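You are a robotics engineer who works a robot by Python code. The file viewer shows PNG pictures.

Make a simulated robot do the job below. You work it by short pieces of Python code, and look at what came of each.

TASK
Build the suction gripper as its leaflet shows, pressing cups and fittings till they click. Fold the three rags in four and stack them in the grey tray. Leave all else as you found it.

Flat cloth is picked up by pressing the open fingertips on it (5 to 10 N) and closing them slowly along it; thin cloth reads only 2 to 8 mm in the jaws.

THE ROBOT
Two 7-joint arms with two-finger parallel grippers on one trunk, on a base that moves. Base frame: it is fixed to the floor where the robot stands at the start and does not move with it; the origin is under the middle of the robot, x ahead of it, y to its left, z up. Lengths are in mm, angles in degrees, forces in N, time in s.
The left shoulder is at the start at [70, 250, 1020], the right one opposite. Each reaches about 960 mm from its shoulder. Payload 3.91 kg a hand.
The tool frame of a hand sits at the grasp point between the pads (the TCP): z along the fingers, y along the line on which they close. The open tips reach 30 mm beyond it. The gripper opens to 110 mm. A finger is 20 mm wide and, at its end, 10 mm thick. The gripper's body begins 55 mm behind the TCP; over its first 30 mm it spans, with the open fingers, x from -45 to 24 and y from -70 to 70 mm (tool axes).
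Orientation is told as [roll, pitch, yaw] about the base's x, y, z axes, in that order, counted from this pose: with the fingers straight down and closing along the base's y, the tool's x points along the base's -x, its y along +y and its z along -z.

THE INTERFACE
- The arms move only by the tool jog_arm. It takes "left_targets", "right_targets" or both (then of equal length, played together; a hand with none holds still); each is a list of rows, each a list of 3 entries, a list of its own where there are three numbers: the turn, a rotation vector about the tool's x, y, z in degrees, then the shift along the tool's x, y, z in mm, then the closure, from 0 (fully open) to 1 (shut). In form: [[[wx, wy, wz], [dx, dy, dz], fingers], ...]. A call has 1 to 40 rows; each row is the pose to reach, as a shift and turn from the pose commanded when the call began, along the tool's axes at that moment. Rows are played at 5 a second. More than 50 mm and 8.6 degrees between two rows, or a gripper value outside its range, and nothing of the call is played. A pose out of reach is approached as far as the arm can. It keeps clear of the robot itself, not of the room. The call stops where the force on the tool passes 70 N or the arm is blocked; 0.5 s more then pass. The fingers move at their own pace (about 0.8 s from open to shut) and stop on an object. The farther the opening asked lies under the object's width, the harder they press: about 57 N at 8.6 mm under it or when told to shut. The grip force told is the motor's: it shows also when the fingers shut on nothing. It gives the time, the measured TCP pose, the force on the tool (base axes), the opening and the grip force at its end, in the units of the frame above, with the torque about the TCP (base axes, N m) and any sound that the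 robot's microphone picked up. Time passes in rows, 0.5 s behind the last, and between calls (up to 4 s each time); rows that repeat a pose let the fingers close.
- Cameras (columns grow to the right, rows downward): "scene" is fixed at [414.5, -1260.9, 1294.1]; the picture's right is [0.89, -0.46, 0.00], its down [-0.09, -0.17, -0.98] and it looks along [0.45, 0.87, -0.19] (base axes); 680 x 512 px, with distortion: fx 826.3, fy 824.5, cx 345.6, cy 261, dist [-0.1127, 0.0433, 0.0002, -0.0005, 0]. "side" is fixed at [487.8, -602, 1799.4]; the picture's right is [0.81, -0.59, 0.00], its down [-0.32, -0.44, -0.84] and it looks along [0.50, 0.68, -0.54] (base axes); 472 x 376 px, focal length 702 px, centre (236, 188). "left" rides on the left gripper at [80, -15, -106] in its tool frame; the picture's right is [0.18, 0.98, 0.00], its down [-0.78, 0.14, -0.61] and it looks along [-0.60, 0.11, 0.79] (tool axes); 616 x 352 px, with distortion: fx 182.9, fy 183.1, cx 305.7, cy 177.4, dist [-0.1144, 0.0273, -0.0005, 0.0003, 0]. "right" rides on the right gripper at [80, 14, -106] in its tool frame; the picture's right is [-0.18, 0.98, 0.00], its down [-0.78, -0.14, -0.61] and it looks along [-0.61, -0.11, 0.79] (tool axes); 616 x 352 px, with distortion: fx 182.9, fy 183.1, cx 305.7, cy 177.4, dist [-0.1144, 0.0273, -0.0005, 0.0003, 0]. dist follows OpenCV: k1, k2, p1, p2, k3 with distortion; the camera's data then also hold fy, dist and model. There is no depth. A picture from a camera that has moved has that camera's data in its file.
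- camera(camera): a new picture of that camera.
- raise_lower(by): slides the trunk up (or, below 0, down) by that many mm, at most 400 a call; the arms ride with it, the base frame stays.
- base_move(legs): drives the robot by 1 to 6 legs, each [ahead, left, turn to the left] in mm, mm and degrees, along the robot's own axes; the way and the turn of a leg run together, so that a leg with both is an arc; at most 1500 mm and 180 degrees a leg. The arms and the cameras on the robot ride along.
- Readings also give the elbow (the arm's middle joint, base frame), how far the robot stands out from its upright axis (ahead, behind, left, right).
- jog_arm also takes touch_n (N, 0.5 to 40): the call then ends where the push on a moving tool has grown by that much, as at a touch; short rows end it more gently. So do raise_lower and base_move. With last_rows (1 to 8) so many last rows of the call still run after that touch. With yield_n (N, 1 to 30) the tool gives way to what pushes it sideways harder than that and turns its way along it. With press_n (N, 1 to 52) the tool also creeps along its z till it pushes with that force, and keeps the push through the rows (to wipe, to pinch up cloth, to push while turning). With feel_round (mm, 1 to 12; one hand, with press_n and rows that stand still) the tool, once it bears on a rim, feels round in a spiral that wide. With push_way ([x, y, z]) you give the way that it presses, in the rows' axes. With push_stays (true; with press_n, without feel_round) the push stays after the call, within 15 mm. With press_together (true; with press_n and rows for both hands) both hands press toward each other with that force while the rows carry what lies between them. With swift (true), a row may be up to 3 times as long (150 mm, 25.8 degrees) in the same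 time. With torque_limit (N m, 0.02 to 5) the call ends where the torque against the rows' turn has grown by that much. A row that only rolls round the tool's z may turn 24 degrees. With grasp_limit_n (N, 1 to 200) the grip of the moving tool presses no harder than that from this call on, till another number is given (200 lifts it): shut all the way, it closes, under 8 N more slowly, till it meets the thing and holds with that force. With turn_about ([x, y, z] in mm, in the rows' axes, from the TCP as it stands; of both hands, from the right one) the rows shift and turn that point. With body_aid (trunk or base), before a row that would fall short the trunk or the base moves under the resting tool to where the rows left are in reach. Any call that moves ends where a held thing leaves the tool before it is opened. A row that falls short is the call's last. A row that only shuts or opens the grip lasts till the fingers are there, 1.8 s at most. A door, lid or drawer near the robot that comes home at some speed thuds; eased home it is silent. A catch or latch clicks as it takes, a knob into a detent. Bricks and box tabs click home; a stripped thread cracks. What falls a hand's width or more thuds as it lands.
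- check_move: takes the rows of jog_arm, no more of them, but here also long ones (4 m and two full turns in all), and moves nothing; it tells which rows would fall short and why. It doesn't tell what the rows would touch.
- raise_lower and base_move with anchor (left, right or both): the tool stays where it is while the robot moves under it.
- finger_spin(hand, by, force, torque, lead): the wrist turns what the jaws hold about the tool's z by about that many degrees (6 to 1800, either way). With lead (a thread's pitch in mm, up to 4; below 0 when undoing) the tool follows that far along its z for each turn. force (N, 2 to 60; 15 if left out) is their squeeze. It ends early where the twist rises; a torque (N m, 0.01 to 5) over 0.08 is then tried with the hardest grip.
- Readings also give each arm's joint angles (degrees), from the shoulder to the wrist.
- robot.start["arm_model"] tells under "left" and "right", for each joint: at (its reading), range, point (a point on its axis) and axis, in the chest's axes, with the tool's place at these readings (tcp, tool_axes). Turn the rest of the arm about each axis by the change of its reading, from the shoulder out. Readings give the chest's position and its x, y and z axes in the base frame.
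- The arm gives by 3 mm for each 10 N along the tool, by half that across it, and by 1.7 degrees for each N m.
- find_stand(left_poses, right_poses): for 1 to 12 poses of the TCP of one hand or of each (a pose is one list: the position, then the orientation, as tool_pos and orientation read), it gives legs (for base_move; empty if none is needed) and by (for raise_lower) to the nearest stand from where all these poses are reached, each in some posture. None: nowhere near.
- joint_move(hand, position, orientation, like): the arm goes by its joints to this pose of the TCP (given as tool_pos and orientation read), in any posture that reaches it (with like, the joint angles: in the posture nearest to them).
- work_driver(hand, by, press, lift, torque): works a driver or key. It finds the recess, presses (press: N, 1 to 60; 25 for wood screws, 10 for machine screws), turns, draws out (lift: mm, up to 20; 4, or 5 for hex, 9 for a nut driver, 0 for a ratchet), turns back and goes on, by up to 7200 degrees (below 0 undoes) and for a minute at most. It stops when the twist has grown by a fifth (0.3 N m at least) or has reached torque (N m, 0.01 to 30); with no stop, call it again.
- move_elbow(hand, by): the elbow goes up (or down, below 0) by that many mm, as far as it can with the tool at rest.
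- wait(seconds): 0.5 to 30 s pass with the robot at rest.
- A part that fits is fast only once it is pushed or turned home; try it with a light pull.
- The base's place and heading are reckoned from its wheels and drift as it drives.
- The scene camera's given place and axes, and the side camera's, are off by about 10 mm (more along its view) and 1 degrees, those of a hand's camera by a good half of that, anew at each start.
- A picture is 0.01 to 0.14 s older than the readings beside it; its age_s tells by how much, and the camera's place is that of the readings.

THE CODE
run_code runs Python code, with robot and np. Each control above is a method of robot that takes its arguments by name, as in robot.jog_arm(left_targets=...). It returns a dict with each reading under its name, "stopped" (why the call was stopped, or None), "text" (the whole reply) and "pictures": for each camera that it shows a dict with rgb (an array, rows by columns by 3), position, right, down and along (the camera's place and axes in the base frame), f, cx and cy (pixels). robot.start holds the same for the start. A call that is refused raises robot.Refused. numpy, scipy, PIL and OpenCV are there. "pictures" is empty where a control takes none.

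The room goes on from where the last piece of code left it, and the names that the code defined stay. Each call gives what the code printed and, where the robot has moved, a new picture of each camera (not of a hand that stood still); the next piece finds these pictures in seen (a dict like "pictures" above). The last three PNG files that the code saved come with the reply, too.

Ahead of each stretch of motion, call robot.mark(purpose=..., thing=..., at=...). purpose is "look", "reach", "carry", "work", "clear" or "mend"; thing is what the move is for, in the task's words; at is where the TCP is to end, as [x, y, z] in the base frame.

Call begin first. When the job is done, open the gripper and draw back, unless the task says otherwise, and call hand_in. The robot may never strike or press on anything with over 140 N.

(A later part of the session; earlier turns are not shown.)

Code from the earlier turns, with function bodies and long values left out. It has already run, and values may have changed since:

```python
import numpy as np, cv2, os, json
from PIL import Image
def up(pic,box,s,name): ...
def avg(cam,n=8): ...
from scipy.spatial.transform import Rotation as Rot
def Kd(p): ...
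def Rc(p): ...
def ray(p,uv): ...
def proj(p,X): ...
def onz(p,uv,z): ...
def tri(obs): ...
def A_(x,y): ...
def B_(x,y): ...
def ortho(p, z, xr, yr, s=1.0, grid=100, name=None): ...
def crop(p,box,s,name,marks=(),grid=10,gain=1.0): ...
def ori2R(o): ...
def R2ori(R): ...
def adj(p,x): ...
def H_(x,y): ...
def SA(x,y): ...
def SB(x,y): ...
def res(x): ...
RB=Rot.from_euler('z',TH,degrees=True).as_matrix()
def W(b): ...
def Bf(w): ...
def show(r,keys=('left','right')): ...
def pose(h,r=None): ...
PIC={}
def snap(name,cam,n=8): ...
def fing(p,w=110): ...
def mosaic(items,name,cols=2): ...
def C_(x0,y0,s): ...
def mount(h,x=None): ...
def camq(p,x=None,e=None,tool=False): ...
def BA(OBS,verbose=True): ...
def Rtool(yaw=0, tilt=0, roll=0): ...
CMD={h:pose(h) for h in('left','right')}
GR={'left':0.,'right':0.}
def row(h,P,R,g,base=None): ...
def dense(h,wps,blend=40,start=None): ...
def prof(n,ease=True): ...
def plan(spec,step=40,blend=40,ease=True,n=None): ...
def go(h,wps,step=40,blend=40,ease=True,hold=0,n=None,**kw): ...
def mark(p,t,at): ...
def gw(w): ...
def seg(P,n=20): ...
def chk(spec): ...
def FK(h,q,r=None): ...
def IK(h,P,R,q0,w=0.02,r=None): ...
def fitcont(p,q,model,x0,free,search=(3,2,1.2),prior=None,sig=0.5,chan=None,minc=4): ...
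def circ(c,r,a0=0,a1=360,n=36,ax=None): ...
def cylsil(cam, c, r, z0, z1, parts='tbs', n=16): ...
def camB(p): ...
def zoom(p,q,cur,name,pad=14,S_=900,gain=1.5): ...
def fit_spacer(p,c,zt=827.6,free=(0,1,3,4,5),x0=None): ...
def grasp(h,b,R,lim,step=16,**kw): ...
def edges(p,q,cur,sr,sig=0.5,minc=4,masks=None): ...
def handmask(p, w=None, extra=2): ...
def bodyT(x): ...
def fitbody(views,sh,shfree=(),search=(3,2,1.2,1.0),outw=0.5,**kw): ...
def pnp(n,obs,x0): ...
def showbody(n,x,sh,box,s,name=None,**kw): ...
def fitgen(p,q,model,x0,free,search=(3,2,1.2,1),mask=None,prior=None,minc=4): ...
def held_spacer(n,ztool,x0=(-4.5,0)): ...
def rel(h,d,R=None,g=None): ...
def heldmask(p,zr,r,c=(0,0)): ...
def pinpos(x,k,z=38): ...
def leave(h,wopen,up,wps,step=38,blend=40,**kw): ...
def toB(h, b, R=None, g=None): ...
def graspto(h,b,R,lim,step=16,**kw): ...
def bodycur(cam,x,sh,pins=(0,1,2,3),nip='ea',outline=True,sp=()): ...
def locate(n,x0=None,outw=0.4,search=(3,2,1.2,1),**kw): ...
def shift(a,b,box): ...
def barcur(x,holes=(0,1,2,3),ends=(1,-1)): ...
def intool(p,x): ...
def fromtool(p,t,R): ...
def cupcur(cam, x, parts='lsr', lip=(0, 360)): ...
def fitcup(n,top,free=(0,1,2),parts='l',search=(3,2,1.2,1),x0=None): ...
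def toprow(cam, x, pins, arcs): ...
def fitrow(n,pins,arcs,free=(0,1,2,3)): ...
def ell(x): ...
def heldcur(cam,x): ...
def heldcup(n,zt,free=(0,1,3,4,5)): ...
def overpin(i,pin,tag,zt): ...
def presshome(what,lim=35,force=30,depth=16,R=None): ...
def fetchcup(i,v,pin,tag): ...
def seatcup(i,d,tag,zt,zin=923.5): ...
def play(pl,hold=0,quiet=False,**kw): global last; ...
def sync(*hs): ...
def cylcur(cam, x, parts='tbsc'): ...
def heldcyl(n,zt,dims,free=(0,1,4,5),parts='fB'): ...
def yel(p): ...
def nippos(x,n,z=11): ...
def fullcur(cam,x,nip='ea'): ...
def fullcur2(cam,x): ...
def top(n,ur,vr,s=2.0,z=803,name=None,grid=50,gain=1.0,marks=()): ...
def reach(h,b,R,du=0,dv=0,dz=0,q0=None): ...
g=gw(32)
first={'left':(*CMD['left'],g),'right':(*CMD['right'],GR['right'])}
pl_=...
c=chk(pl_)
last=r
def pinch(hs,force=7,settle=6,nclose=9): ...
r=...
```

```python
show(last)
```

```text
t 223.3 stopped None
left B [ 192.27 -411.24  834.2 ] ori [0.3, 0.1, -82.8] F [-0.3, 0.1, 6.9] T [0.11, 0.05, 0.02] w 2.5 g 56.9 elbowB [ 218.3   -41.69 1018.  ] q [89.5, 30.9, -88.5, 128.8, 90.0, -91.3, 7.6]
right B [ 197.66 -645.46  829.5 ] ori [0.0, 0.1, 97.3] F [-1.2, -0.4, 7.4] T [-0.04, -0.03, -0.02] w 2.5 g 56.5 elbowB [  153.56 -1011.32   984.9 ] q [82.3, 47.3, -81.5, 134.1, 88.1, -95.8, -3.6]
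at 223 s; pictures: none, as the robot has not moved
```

```python
mark('work','red rag',W([192,-411,885]))
r=play(plan({'left':[rel('left',(0,0,50))],'right':[rel('right',(0,0,50))]},step=18))
snap('l20','left');snap('r20','right');snap('s20','scene');snap('d20','side')
mosaic([Image.fromarray(PIC[k]['rgb']).resize((924,528)) for k in('l20','r20')],'a.png',1)
crop(PIC['s20'],(200,200,680,512),2.5,'b.png',grid=50)
```

```text
t 225.5 stopped None
left B [ 192.06 -410.51  881.  ] ori [0.2, 0.0, -82.7] F [0.0, -0.3, -0.3] T [-0.05, -0.03, -0.01] w 2.5 g 56.9 elbowB [ 217.39  -42.48 1043.  ] q [93.5, 30.8, -84.1, 128.5, 96.7, -94.2, 7.8]
right B [ 198.06 -645.51  877.3 ] ori [0.1, 0.0, 97.3] F [-0.7, 0.8, -0.5] T [-0.01, -0.11, -0.02] w 2.5 g 57.0 elbowB [  157.83 -1008.63  1009.  ] q [86.9, 46.8, -77.2, 133.6, 95.6, -99.1, -2.8]
at 226 s; pictures: scene, right, left, side, a.png, b.png
```

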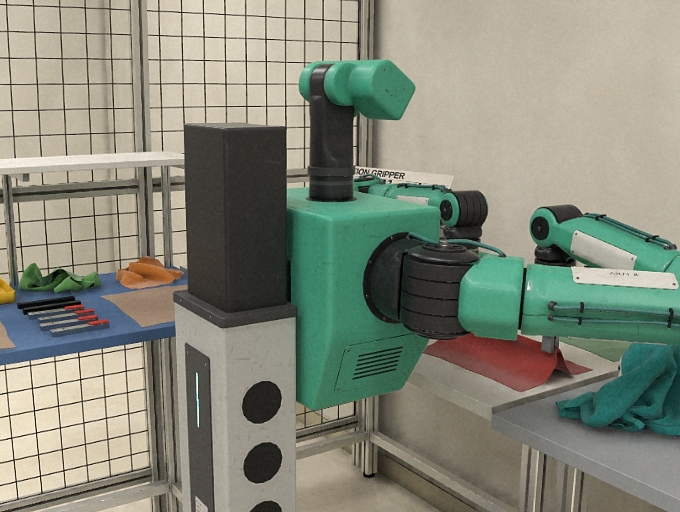

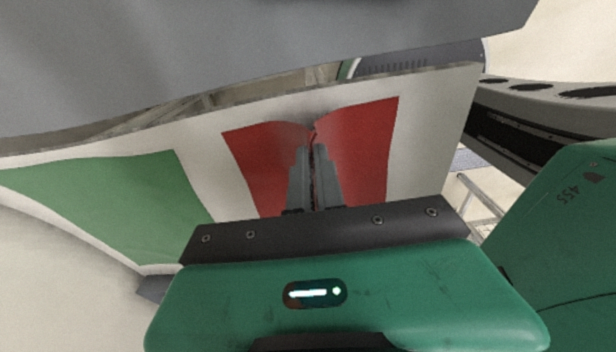

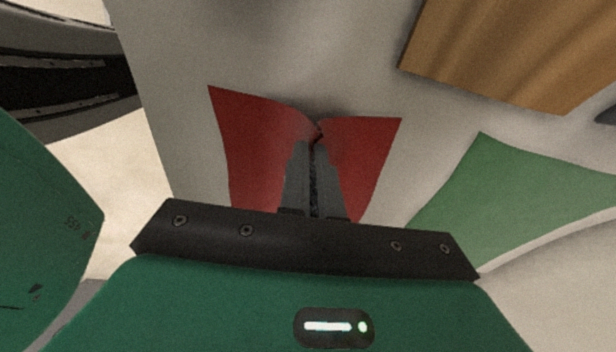

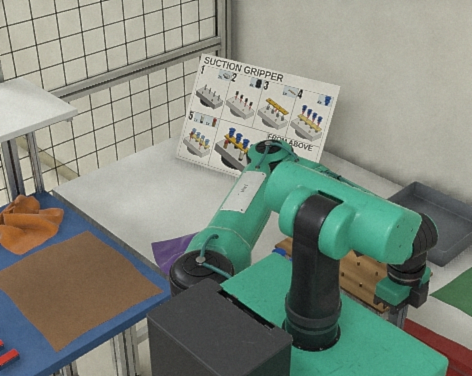

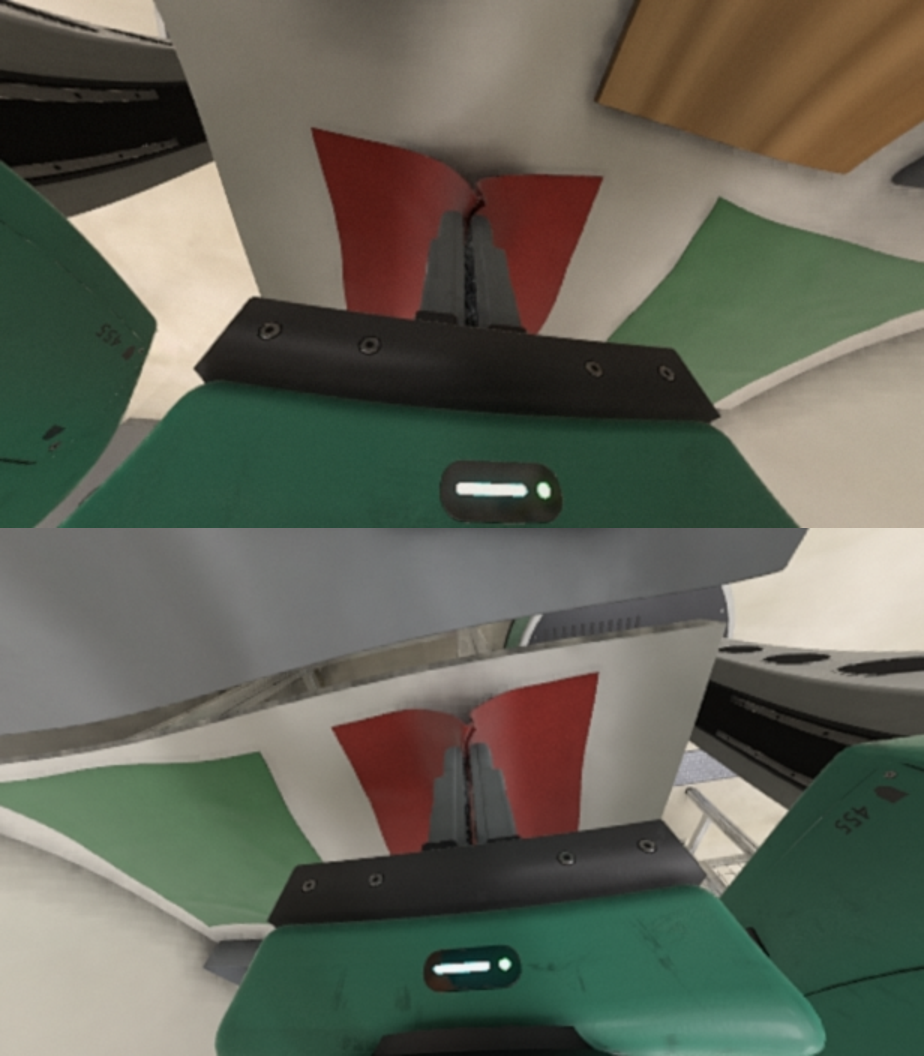

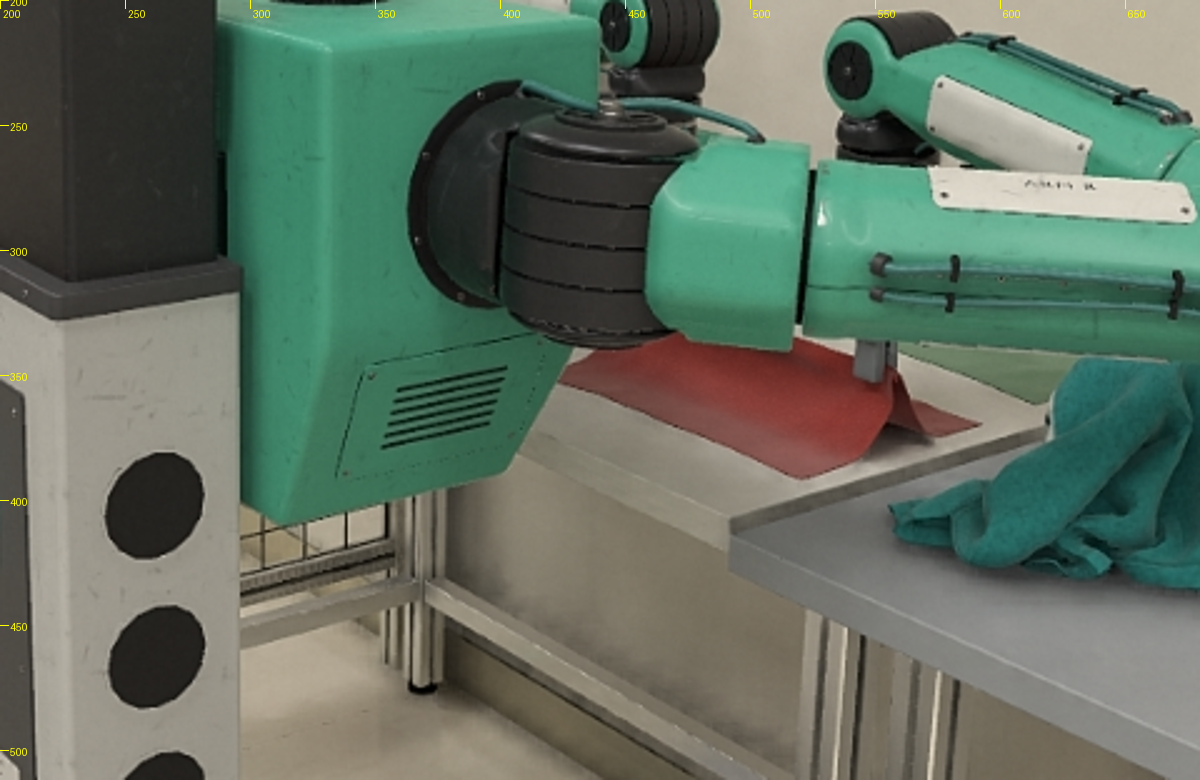

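```python
pl={'left':[rel('left',(-25,0,112))],'right':[rel('right',(-29,0,112))]}
chk(pl)
mark('work','red rag',pl['left'][0][0])
r=play(plan(pl,step=25))
snap('l21','left');snap('r21','right');snap('s21','scene');snap('d21','side')
mosaic([Image.fromarray(PIC[k]['rgb']).resize((924,528)) for k in('l21','r21')],'a.png',1)
crop(PIC['s21'],(380,230,680,450),4,'b.png',grid=50)
```

```text
every row is in reach
t 227.4 stopped None
left B [ 167.1  -411.08  992.9 ] ori [0.3, 0.0, -82.7] F [-0.1, -1.3, -0.2] T [0.01, -0.03, -0.02] w 2.5 g 57.0 elbowB [ 210.3   -50.76 1112.8 ] q [104.3, 29.5, -74.7, 126.4, 113.2, -100.0, 10.5]
right B [ 169.04 -646.18  989.  ] ori [0.1, 0.0, 97.3] F [-0.3, 1.3, -0.4] T [0.0, -0.04, -0.01] w 2.5 g 57.1 elbowB [  153.26 -1004.13  1087.9 ] q [102.4, 45.9, -72.2, 132.3, 114.8, -103.2, 0.9]
at 228 s; pictures: scene, right, left, side, a.png, b.png
```

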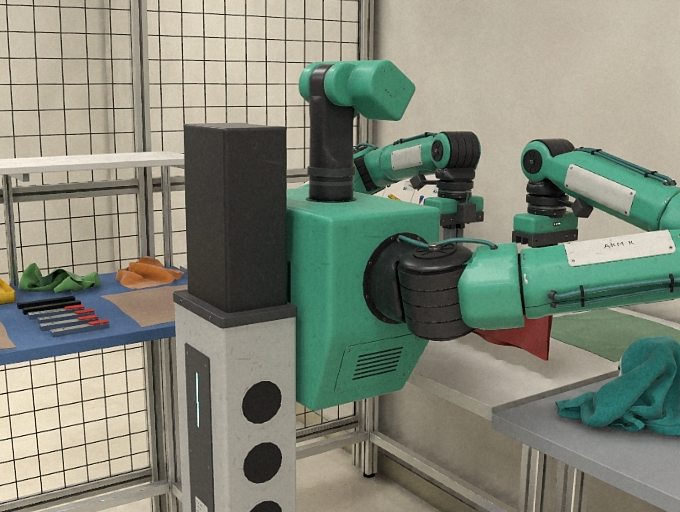

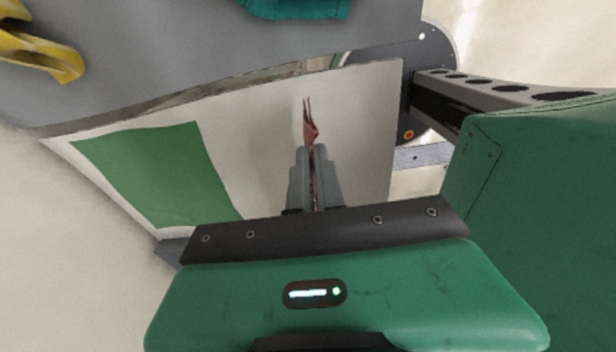

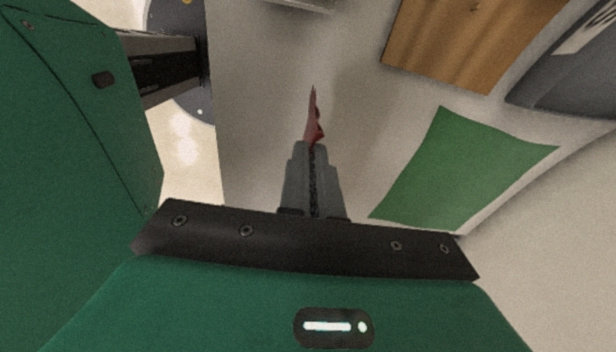

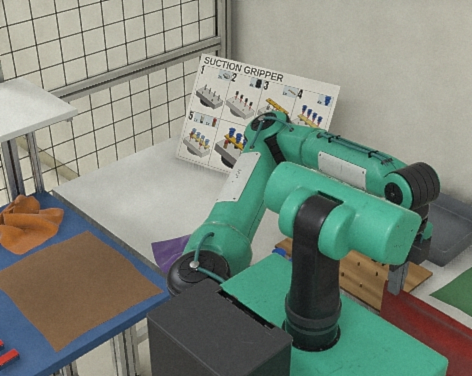

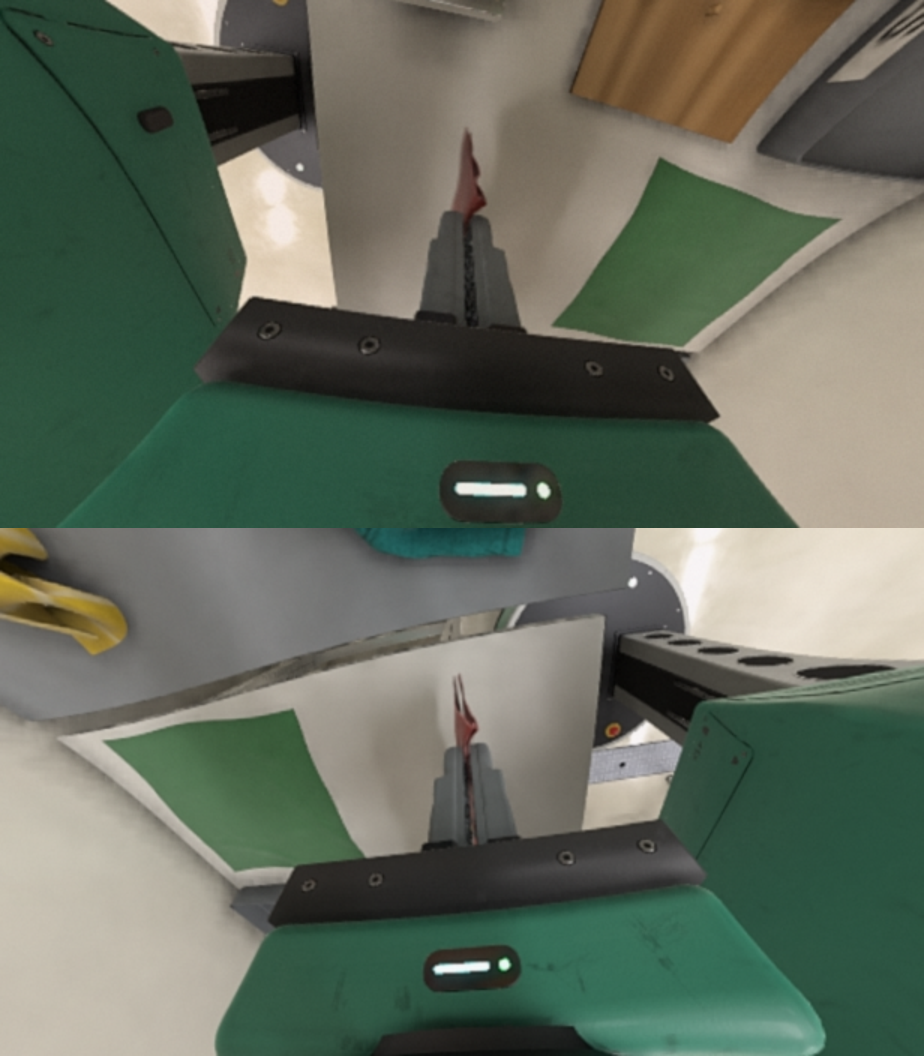

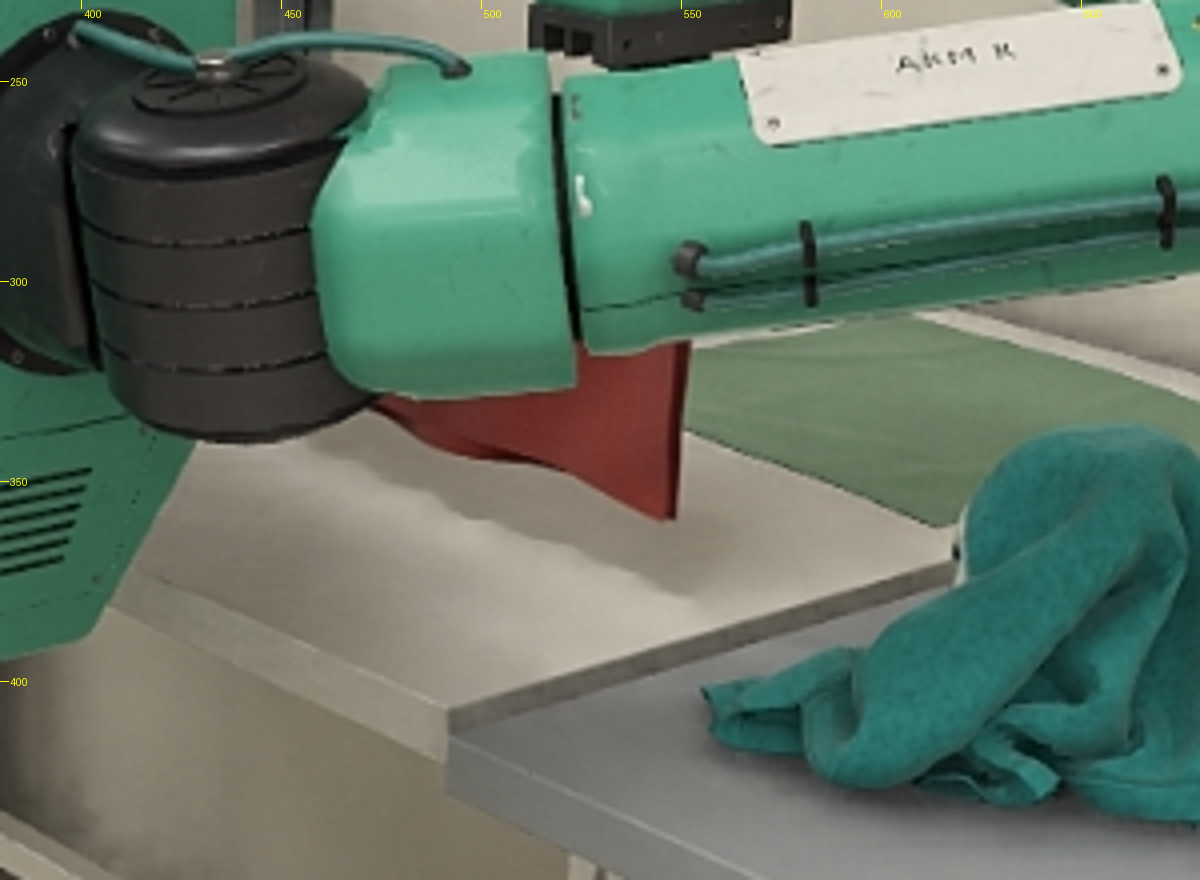

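```python
q=camB(PIC['s21'])
for z in (820,830,840,850,860): print(z,onz(q,(548,359),z))
def lean(R,th,axis='y'): return RB@Rot.from_euler(axis,th,degrees=True).as_matrix()@RB.T@R
def tipwp(tipB,R,g): return (W(tipB)-30*R[:,2],R,g)
crop(PIC['r21'],(270,70,360,180),8,'a.png',grid=10,gain=1.3)
crop(PIC['l21'],(270,70,360,180),8,'b.png',grid=10,gain=1.3)
```

```text
820 [ 224.99 -616.27  820.  ]
830 [ 202.19 -636.42  830.  ]
840 [ 179.39 -656.56  840.  ]
850 [ 156.59 -676.71  850.  ]
860 [ 133.78 -696.86  860.  ]
at 228 s; pictures: a.png, b.png
```

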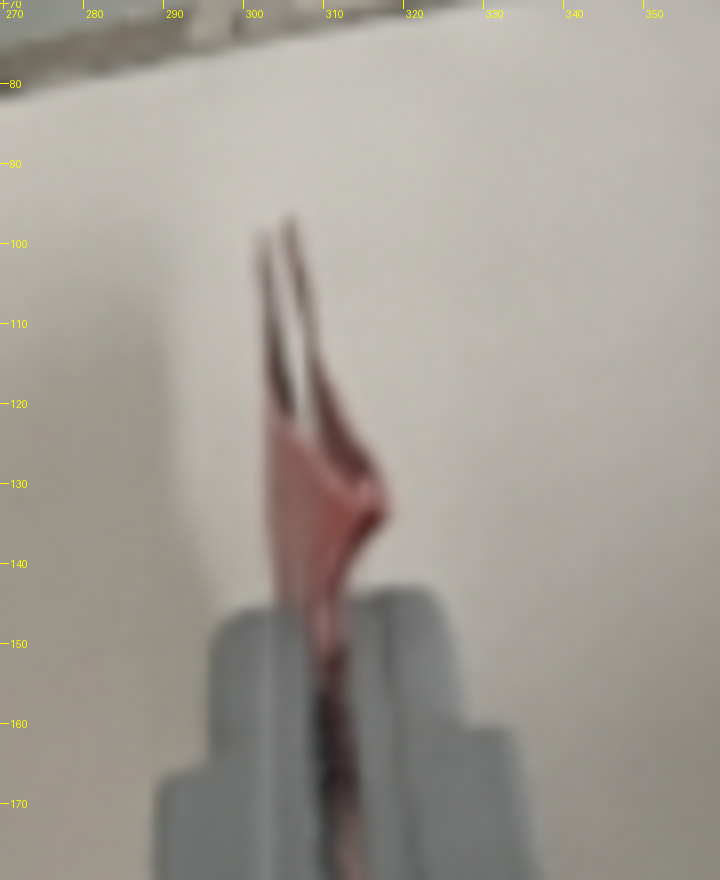

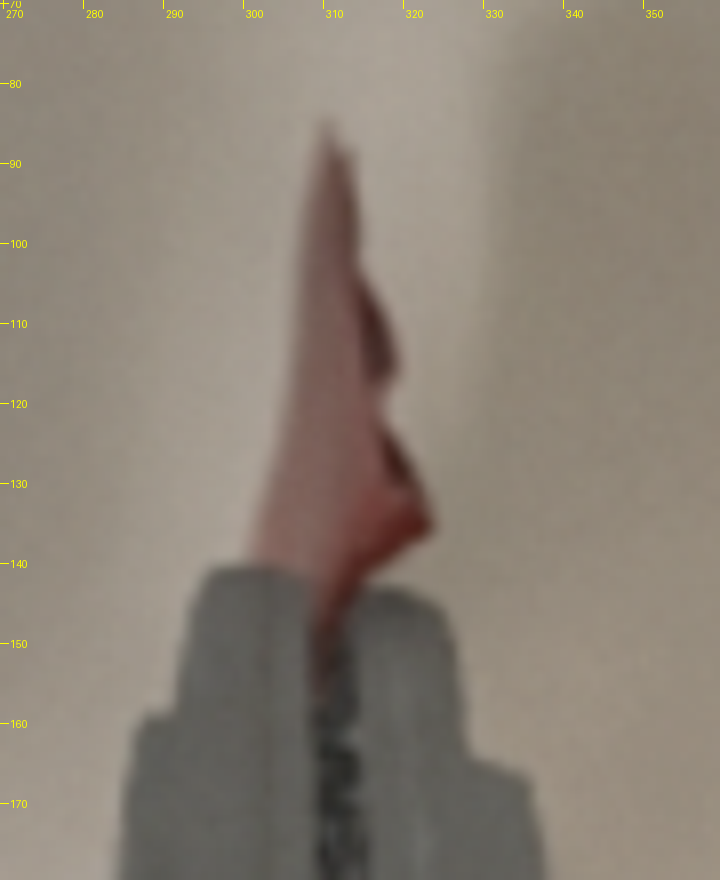

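```python
ZT={'left':804.0,'right':799.5}
def tipB(h): return Bf(CMD[h][0]+30*CMD[h][1][:,2])
print({h:tipB(h) for h in CMD})
spec={}
for h in('left','right'):
    t=tipB(h); R0=CMD[h][1]
    spec[h]=[tipwp((t[0]+5,t[1],ZT[h]+119),lean(R0,3),1.0),tipwp((t[0]+70,t[1],ZT[h]+62),lean(R0,20),1.0),tipwp((t[0]+133,t[1],ZT[h]+13),lean(R0,35),1.0)]
chk(spec)
mark('work','red rag',spec['left'][-1][0])
pl=plan(spec,step=22,blend=15); print(len(pl['left']))
r=play(pl)
snap('l22','left');snap('r22','right');snap('s22','scene');snap('d22','side')
mosaic([Image.fromarray(PIC[k]['rgb']).resize((924,528)) for k in('l22','r22')],'a.png',1)
crop(PIC['s22'],(380,230,680,450),4,'b.png',grid=50)
```

```text
{'left': array([ 167.27, -411.24,  966.2 ]), 'right': array([ 168.66, -645.46,  961.5 ])}
every row is in reach
12
t 231.4 stopped None
left B [ 317.55 -410.54  837.7 ] ori [-34.8, -0.2, -82.8] F [0.5, -1.3, 0.0] T [0.06, -0.03, -0.05] w 2.5 g 57.0 elbowB [238.88 -87.83 999.1 ] q [86.9, 23.7, -88.8, 87.5, 118.8, -104.3, -22.6]
right B [ 318.63 -645.32  834.9 ] ori [34.9, 0.1, 97.3] F [-1.2, 0.6, 0.1] T [0.01, -0.2, 0.02] w 2.5 g 56.8 elbowB [ 207.05 -945.3  1014.1 ] q [89.2, 35.3, -92.6, 92.4, 118.9, -105.3, -29.4]
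at 231 s; pictures: scene, right, left, side, a.png, b.png
```

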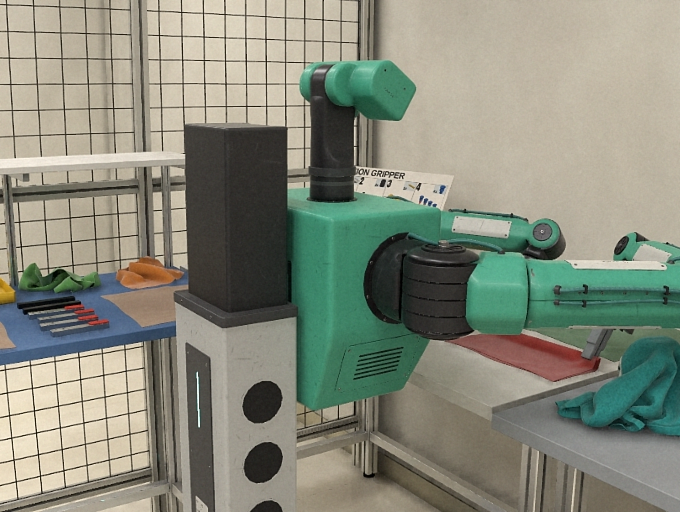

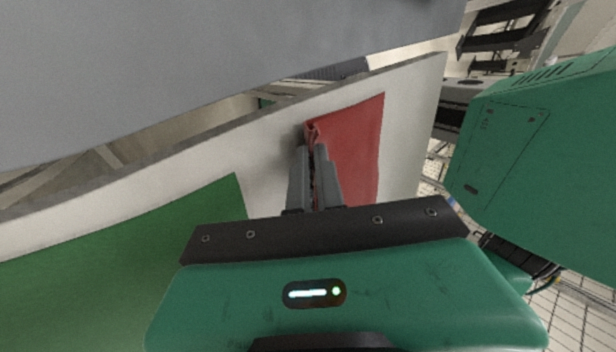

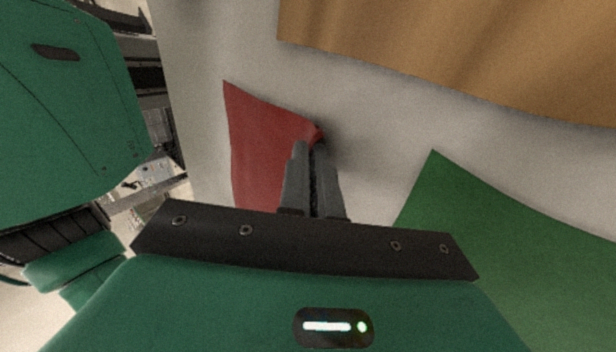

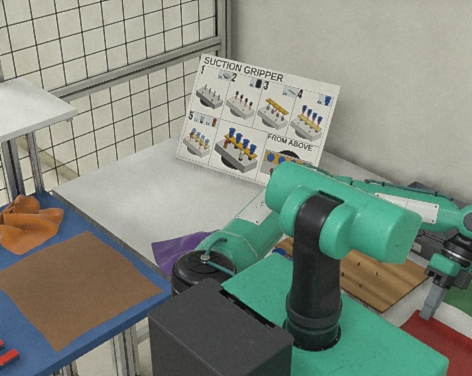

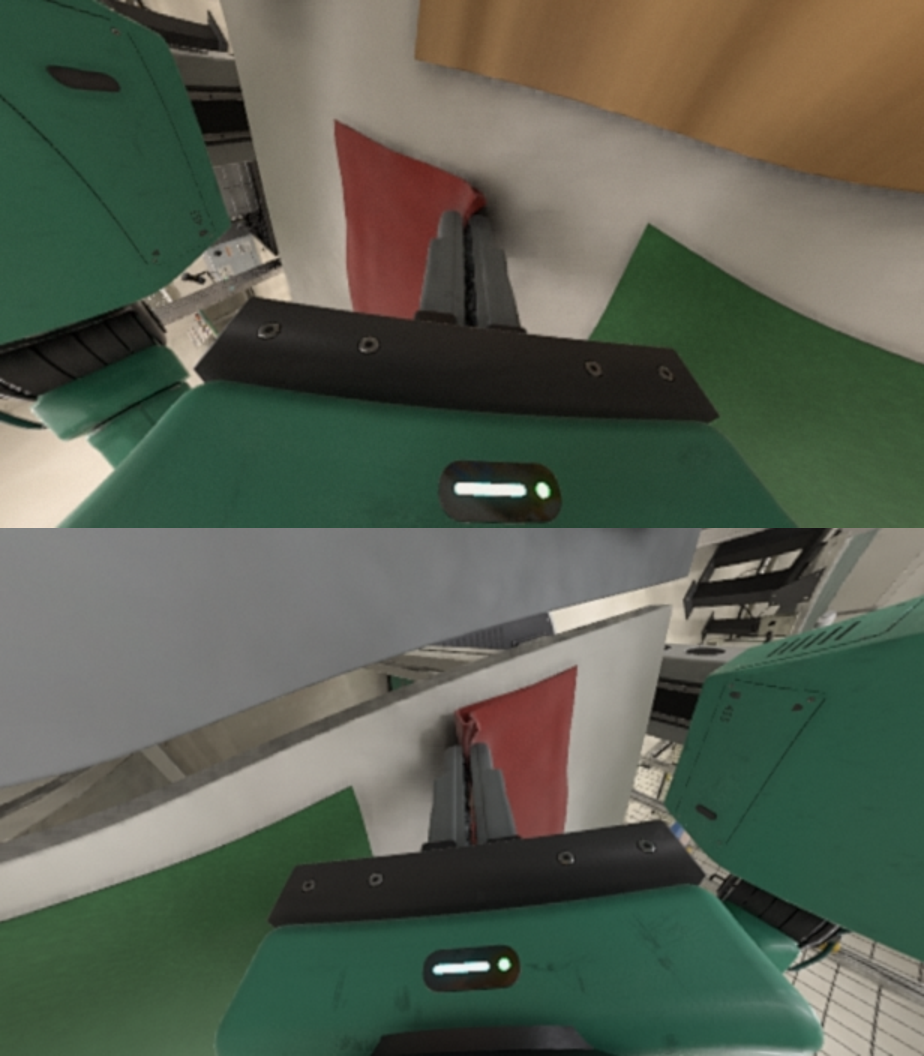

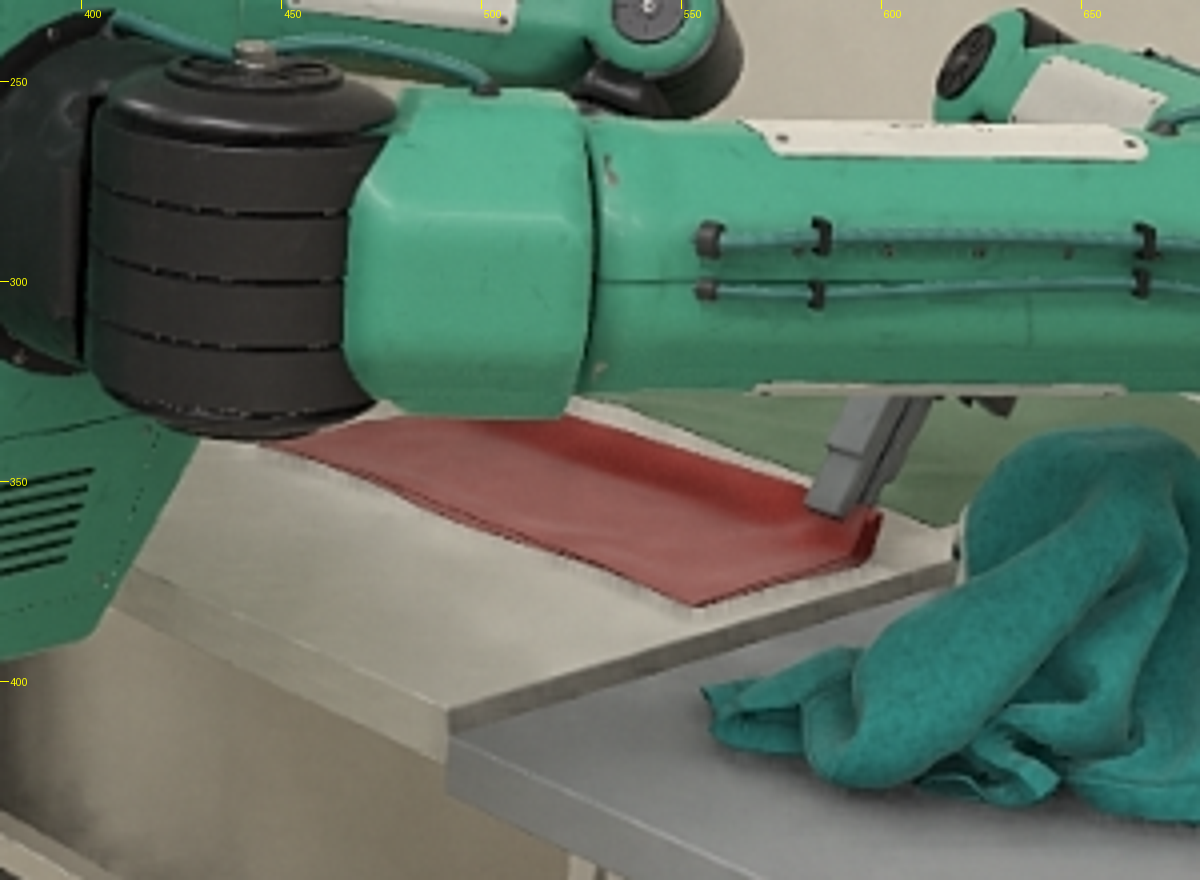

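```python
g22=gw(22); g56=gw(56)
spec={'left':[rel('left',(22,0,16),g=g22),rel('left',(35,0,60),g=g22),(W([250,-528,905]),Rtool(0),g56)],
      'right':[rel('right',(22,0,16),g=g22),rel('right',(45,0,50),g=g22),(W([508,-632,930]),Rtool(90),g56)]}
chk(spec)
first={h:rel(h,(1,0,3),g=g22) for h in spec}
for h in spec: GR[h]=g22
# same timing for the first stretch of both hands
p1=plan({h:spec[h][:2] for h in spec},n=4,ease=False,blend=10)
sv=dict(CMD)
for h in spec: CMD[h]=p1[h][-1][:2]
p2=plan({h:spec[h][2:] for h in spec},step=42)
CMD.update(sv)
pl={h:[first[h]]+p1[h]+p2[h] for h in spec}; print(len(pl['left']))
mark('clear','red rag',spec['left'][-1][0])
r=play(pl)
snap('l23','left');snap('r23','right');snap('s23','scene');snap('d23','side')
mosaic([top('l23',(100,400),(-720,-340),2.5,803,gain=1.3),top('r23',(330,720),(-720,-340),2.5,799,gain=1.3)],'a.png',2)
crop(PIC['s23'],(380,230,680,450),4,'b.png',grid=50)
```

```text
every row is in reach
20
t 236.0 stopped None
left B [ 250.88 -527.4   901.1 ] ori [0.0, 0.0, 7.2] F [-0.2, -0.1, -0.1] T [0.0, -0.02, 0.0] w 56.6 g 0.1 elbowB [ 215.6  -175.51 1205.9 ] q [119.0, 10.7, -108.2, 107.8, 114.4, -70.9, 88.1]
right B [ 508.57 -632.23  927.8 ] ori [-0.1, 0.0, 97.3] F [-0.4, 0.1, -0.3] T [-0.01, -0.05, 0.0] w 56.0 g 0.0 elbowB [ 228.52 -880.69 1112.1 ] q [105.1, 24.8, -100.6, 70.8, 103.9, -90.4, -45.0]
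at 236 s; pictures: scene, right, left, side, a.png, b.png
```

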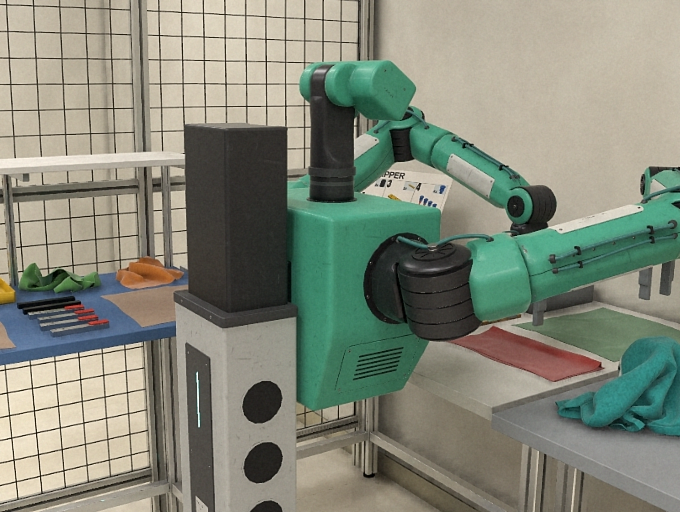

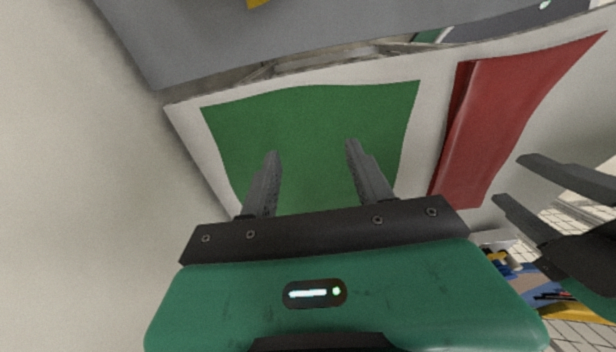

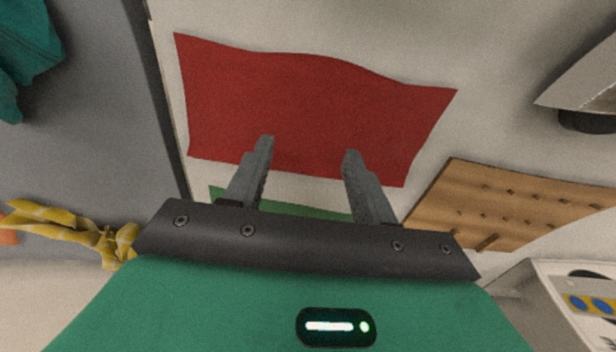

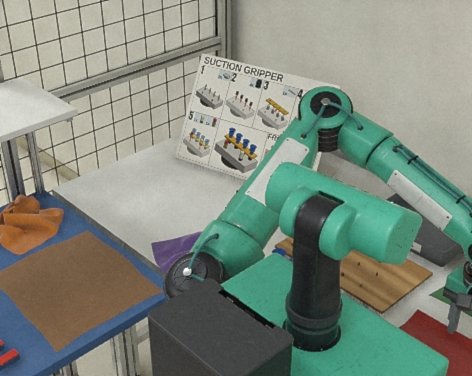

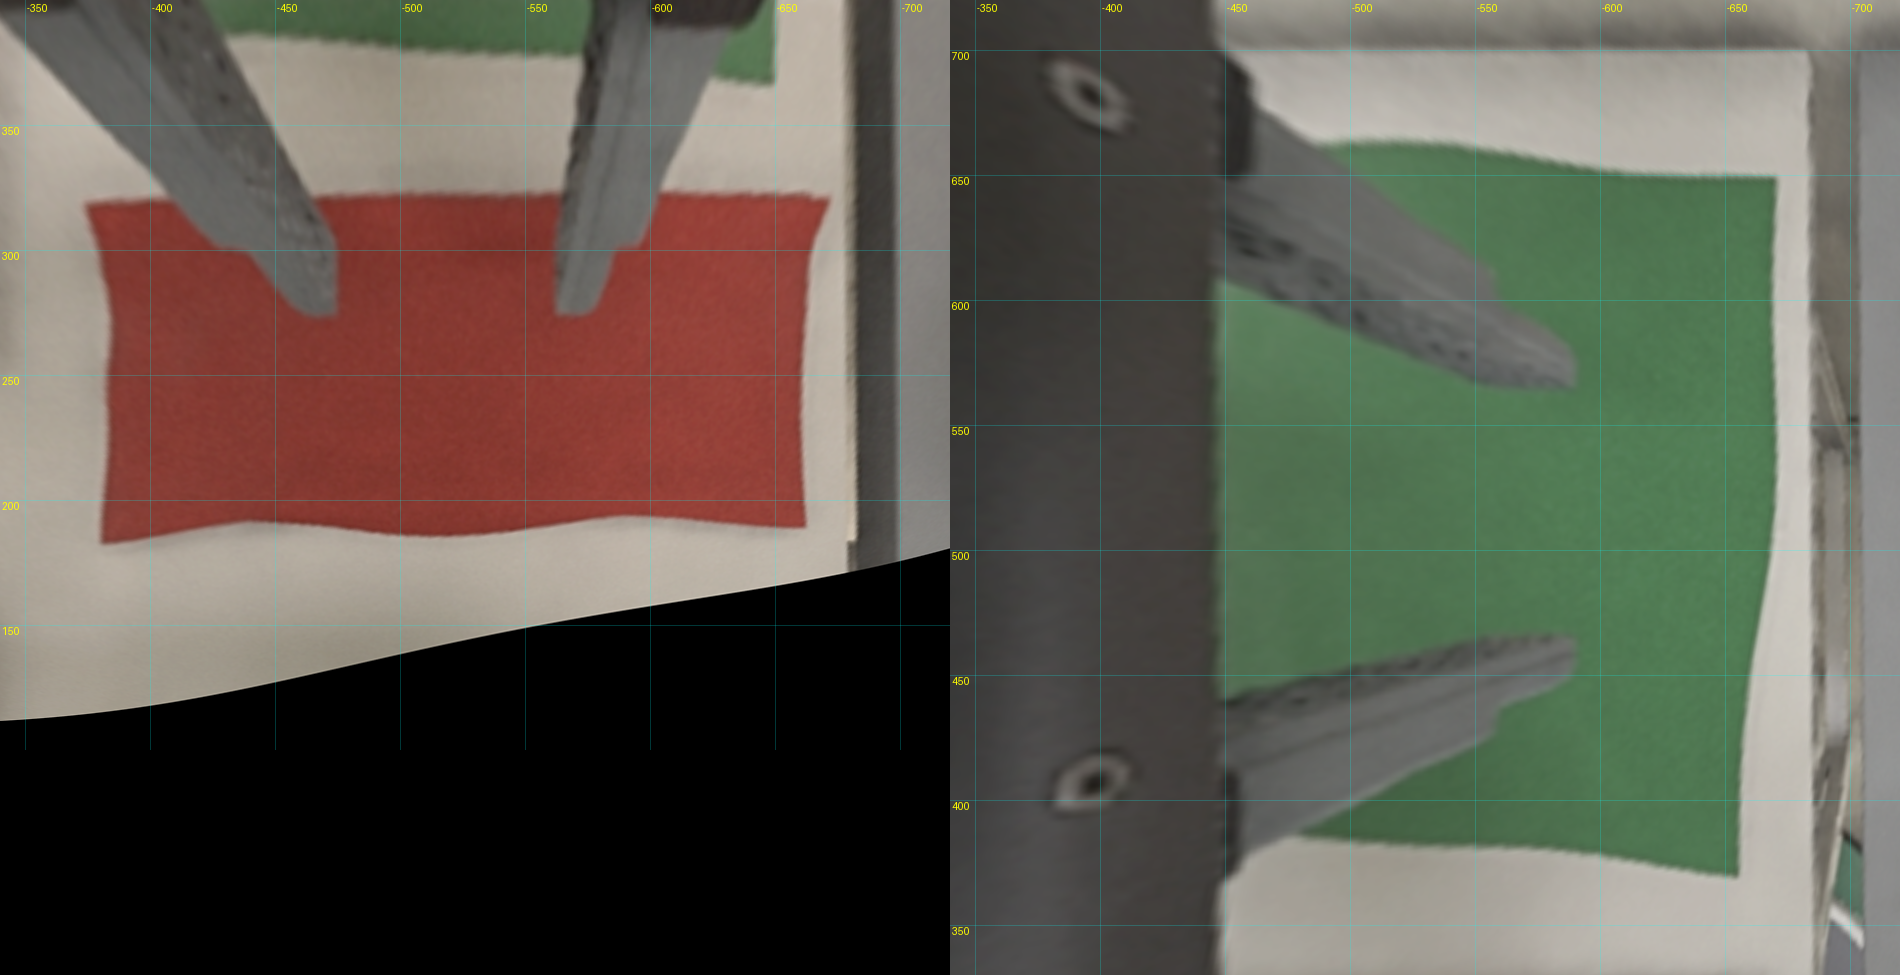

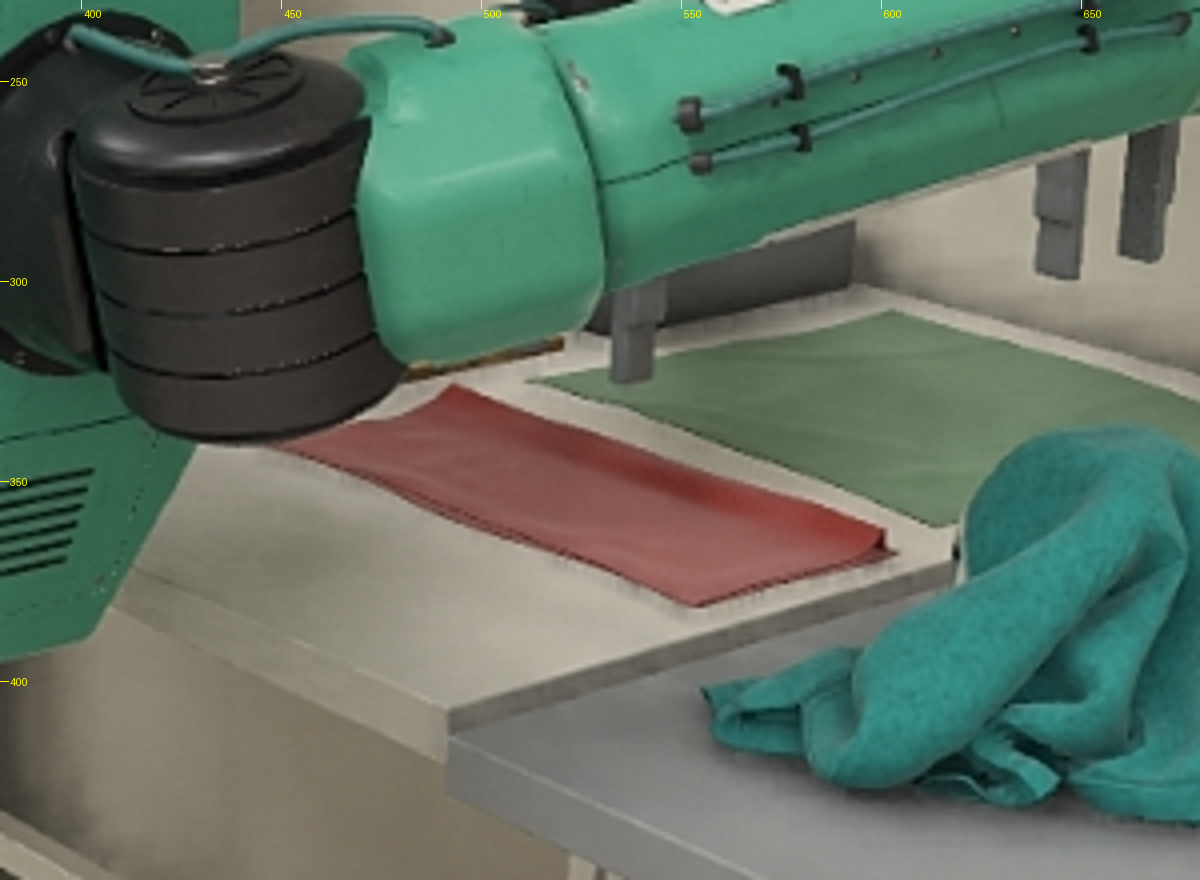

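```python
mark('reach','red rag',W([251,-521.5,836]))
r=go('left',[toB('left',[251,-521.5,840.5])],step=25)
r=pinch(['left'],force=9)
snap('l24','left');snap('r24','right');snap('s24','scene')
mosaic([crop(PIC['l24'],(130,0,490,230),3,None,grid=50,gain=1.3),crop(PIC['r24'],(400,10,616,240),3,None,grid=50,gain=1.3)],'a.png',2)
crop(PIC['s24'],(420,290,640,400),6,'b.png',grid=50)
```

```text
t 237.2 stopped None
left B [ 250.02 -522.25  840.8 ] ori [0.0, 0.0, 7.1] F [0.1, -0.1, 0.0] T [0.01, 0.0, 0.01] w 56.6 g 0.1 elbowB [ 229.09 -181.24 1179.1 ] q [114.8, 9.7, -112.9, 109.5, 108.4, -65.7, 90.5]
t 247.0 stopped None
left B [ 250.72 -522.24  835.7 ] ori [0.2, -0.1, 7.3] F [-0.6, 0.9, 9.4] T [0.03, -0.04, -0.01] w 3.4 g 25.7 elbowB [ 232.13 -182.73 1175.  ] q [114.1, 9.5, -113.1, 109.2, 107.8, -65.8, 90.9]
at 247 s; pictures: scene, left, side, b.png
```

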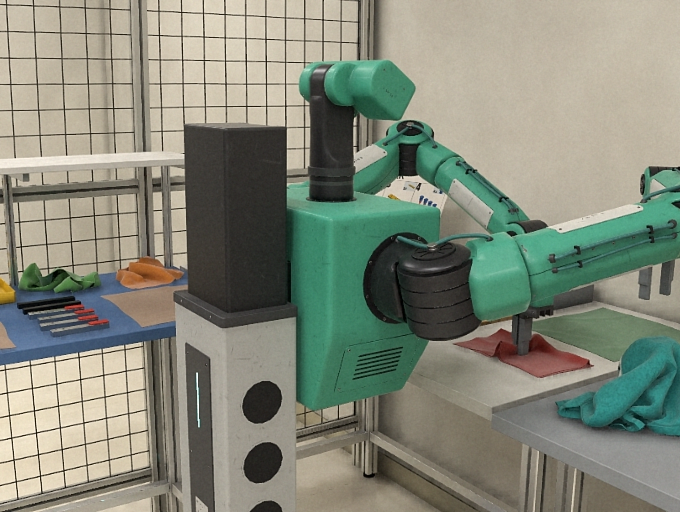

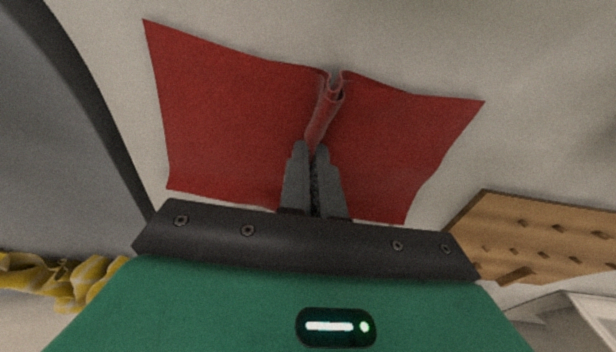

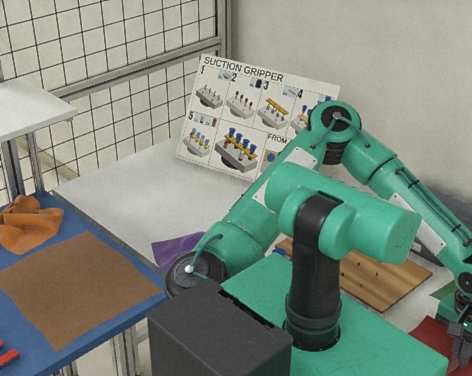

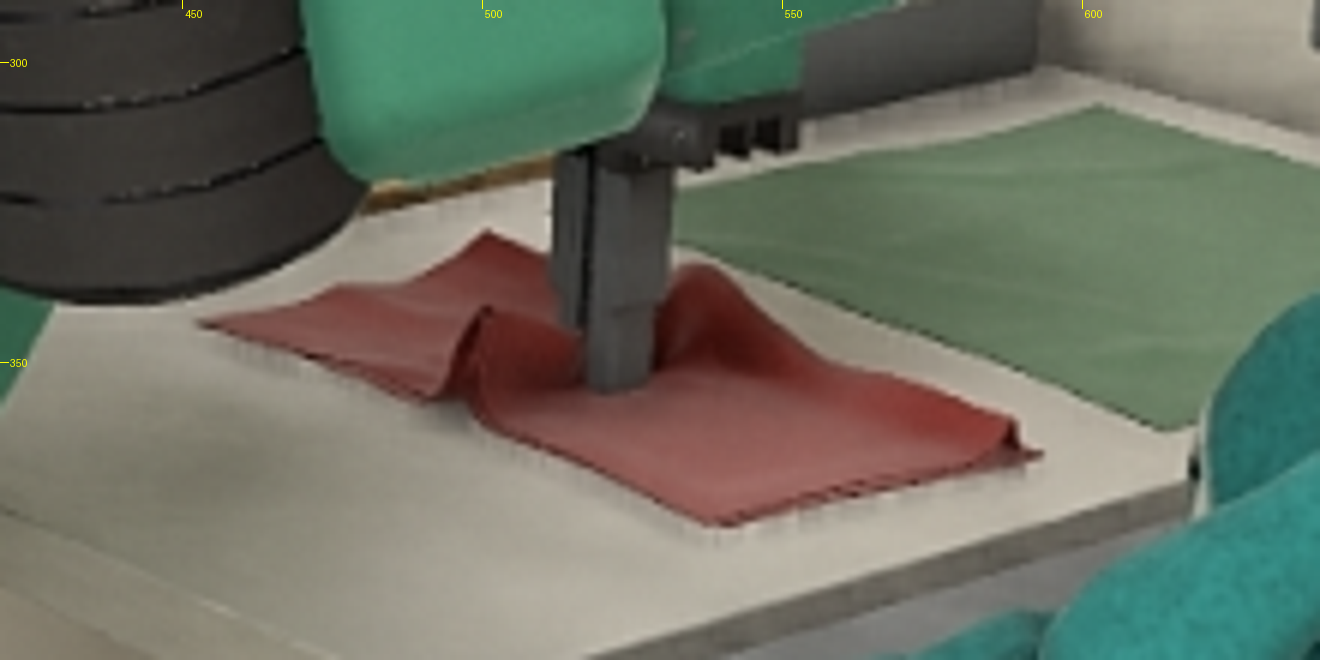

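```python
for th,v in ((30,-300),(-30,-165),(20,-300),(-20,-165)):
    R=lean(Rtool(0),th,'x'); P=Bf(W([578,v,820])-30*R[:,2]); q,e,el=reach('left',P,R,q0=last['left_joint angles'])
    fk=FK('left',q); print(th,np.round(RB.T@R[:,2],2),P,q,e,el,[np.round(Bf(x)) for x in fk[2][4:]])
mark('work','red rag',W([262,-515,995]))
r=go('left',[rel('left',(0,0,60)),rel('left',(10,6,160))],step=25)
snap('l25','left');snap('r25','right');snap('s25','scene');snap('d25','side')
mosaic([crop(PIC['l25'],(200,20,420,200),4,None,grid=50,gain=1.3),crop(PIC['r25'],(400,10,616,240),4,None,grid=50,gain=1.3)],'a.png',2)
crop(PIC['s25'],(420,230,640,400),6,'b.png',grid=50)
```

```text
30 [ 0.    0.5  -0.87] [ 578.   -315.    845.98] [ 102.    2. -127.   42.  101.  -92.   34.] 0.0 [ 260. -236. 1089.] [array([ 369., -281., 1075.]), array([ 578., -408., 1015.]), array([ 579., -381.,  967.])]
-30 [-0.   -0.5  -0.87] [ 578.   -150.    845.98] [ 92.  34. -97.  41. 125. -84.   5.] 0.0 [ 209.  -27. 1027.] [array([ 327.,  -19., 1026.]), array([ 577.,  -47., 1015.]), array([577., -74., 967.])]
20 [ 0.    0.34 -0.94] [ 578.   -310.26  848.19] [ 102.    7. -123.   45.  104.  -88.   33.] 0.0 [ 258. -202. 1095.] [array([ 368., -246., 1077.]), array([ 580., -371., 1022.]), array([ 580., -352.,  971.])]
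-20 [-0.   -0.34 -0.94] [ 578.   -154.74  848.19] [  95.   32. -103.   45.  120.  -82.   10.] 0.0 [ 212.  -35. 1048.] [array([ 333.,  -42., 1041.]), array([ 579.,  -93., 1022.]), array([ 579., -112.,  970.])]
t 249.0 stopped None
left B [ 260.01 -515.75  992.8 ] ori [0.2, 0.0, 7.3] F [0.0, -0.1, -0.4] T [0.02, 0.01, 0.0] w 3.4 g 25.3 elbowB [ 192.28 -154.32 1238.9 ] q [124.3, 13.7, -102.4, 103.4, 121.7, -80.2, 83.0]
at 250 s; pictures: scene, left, side, a.png, b.png
```

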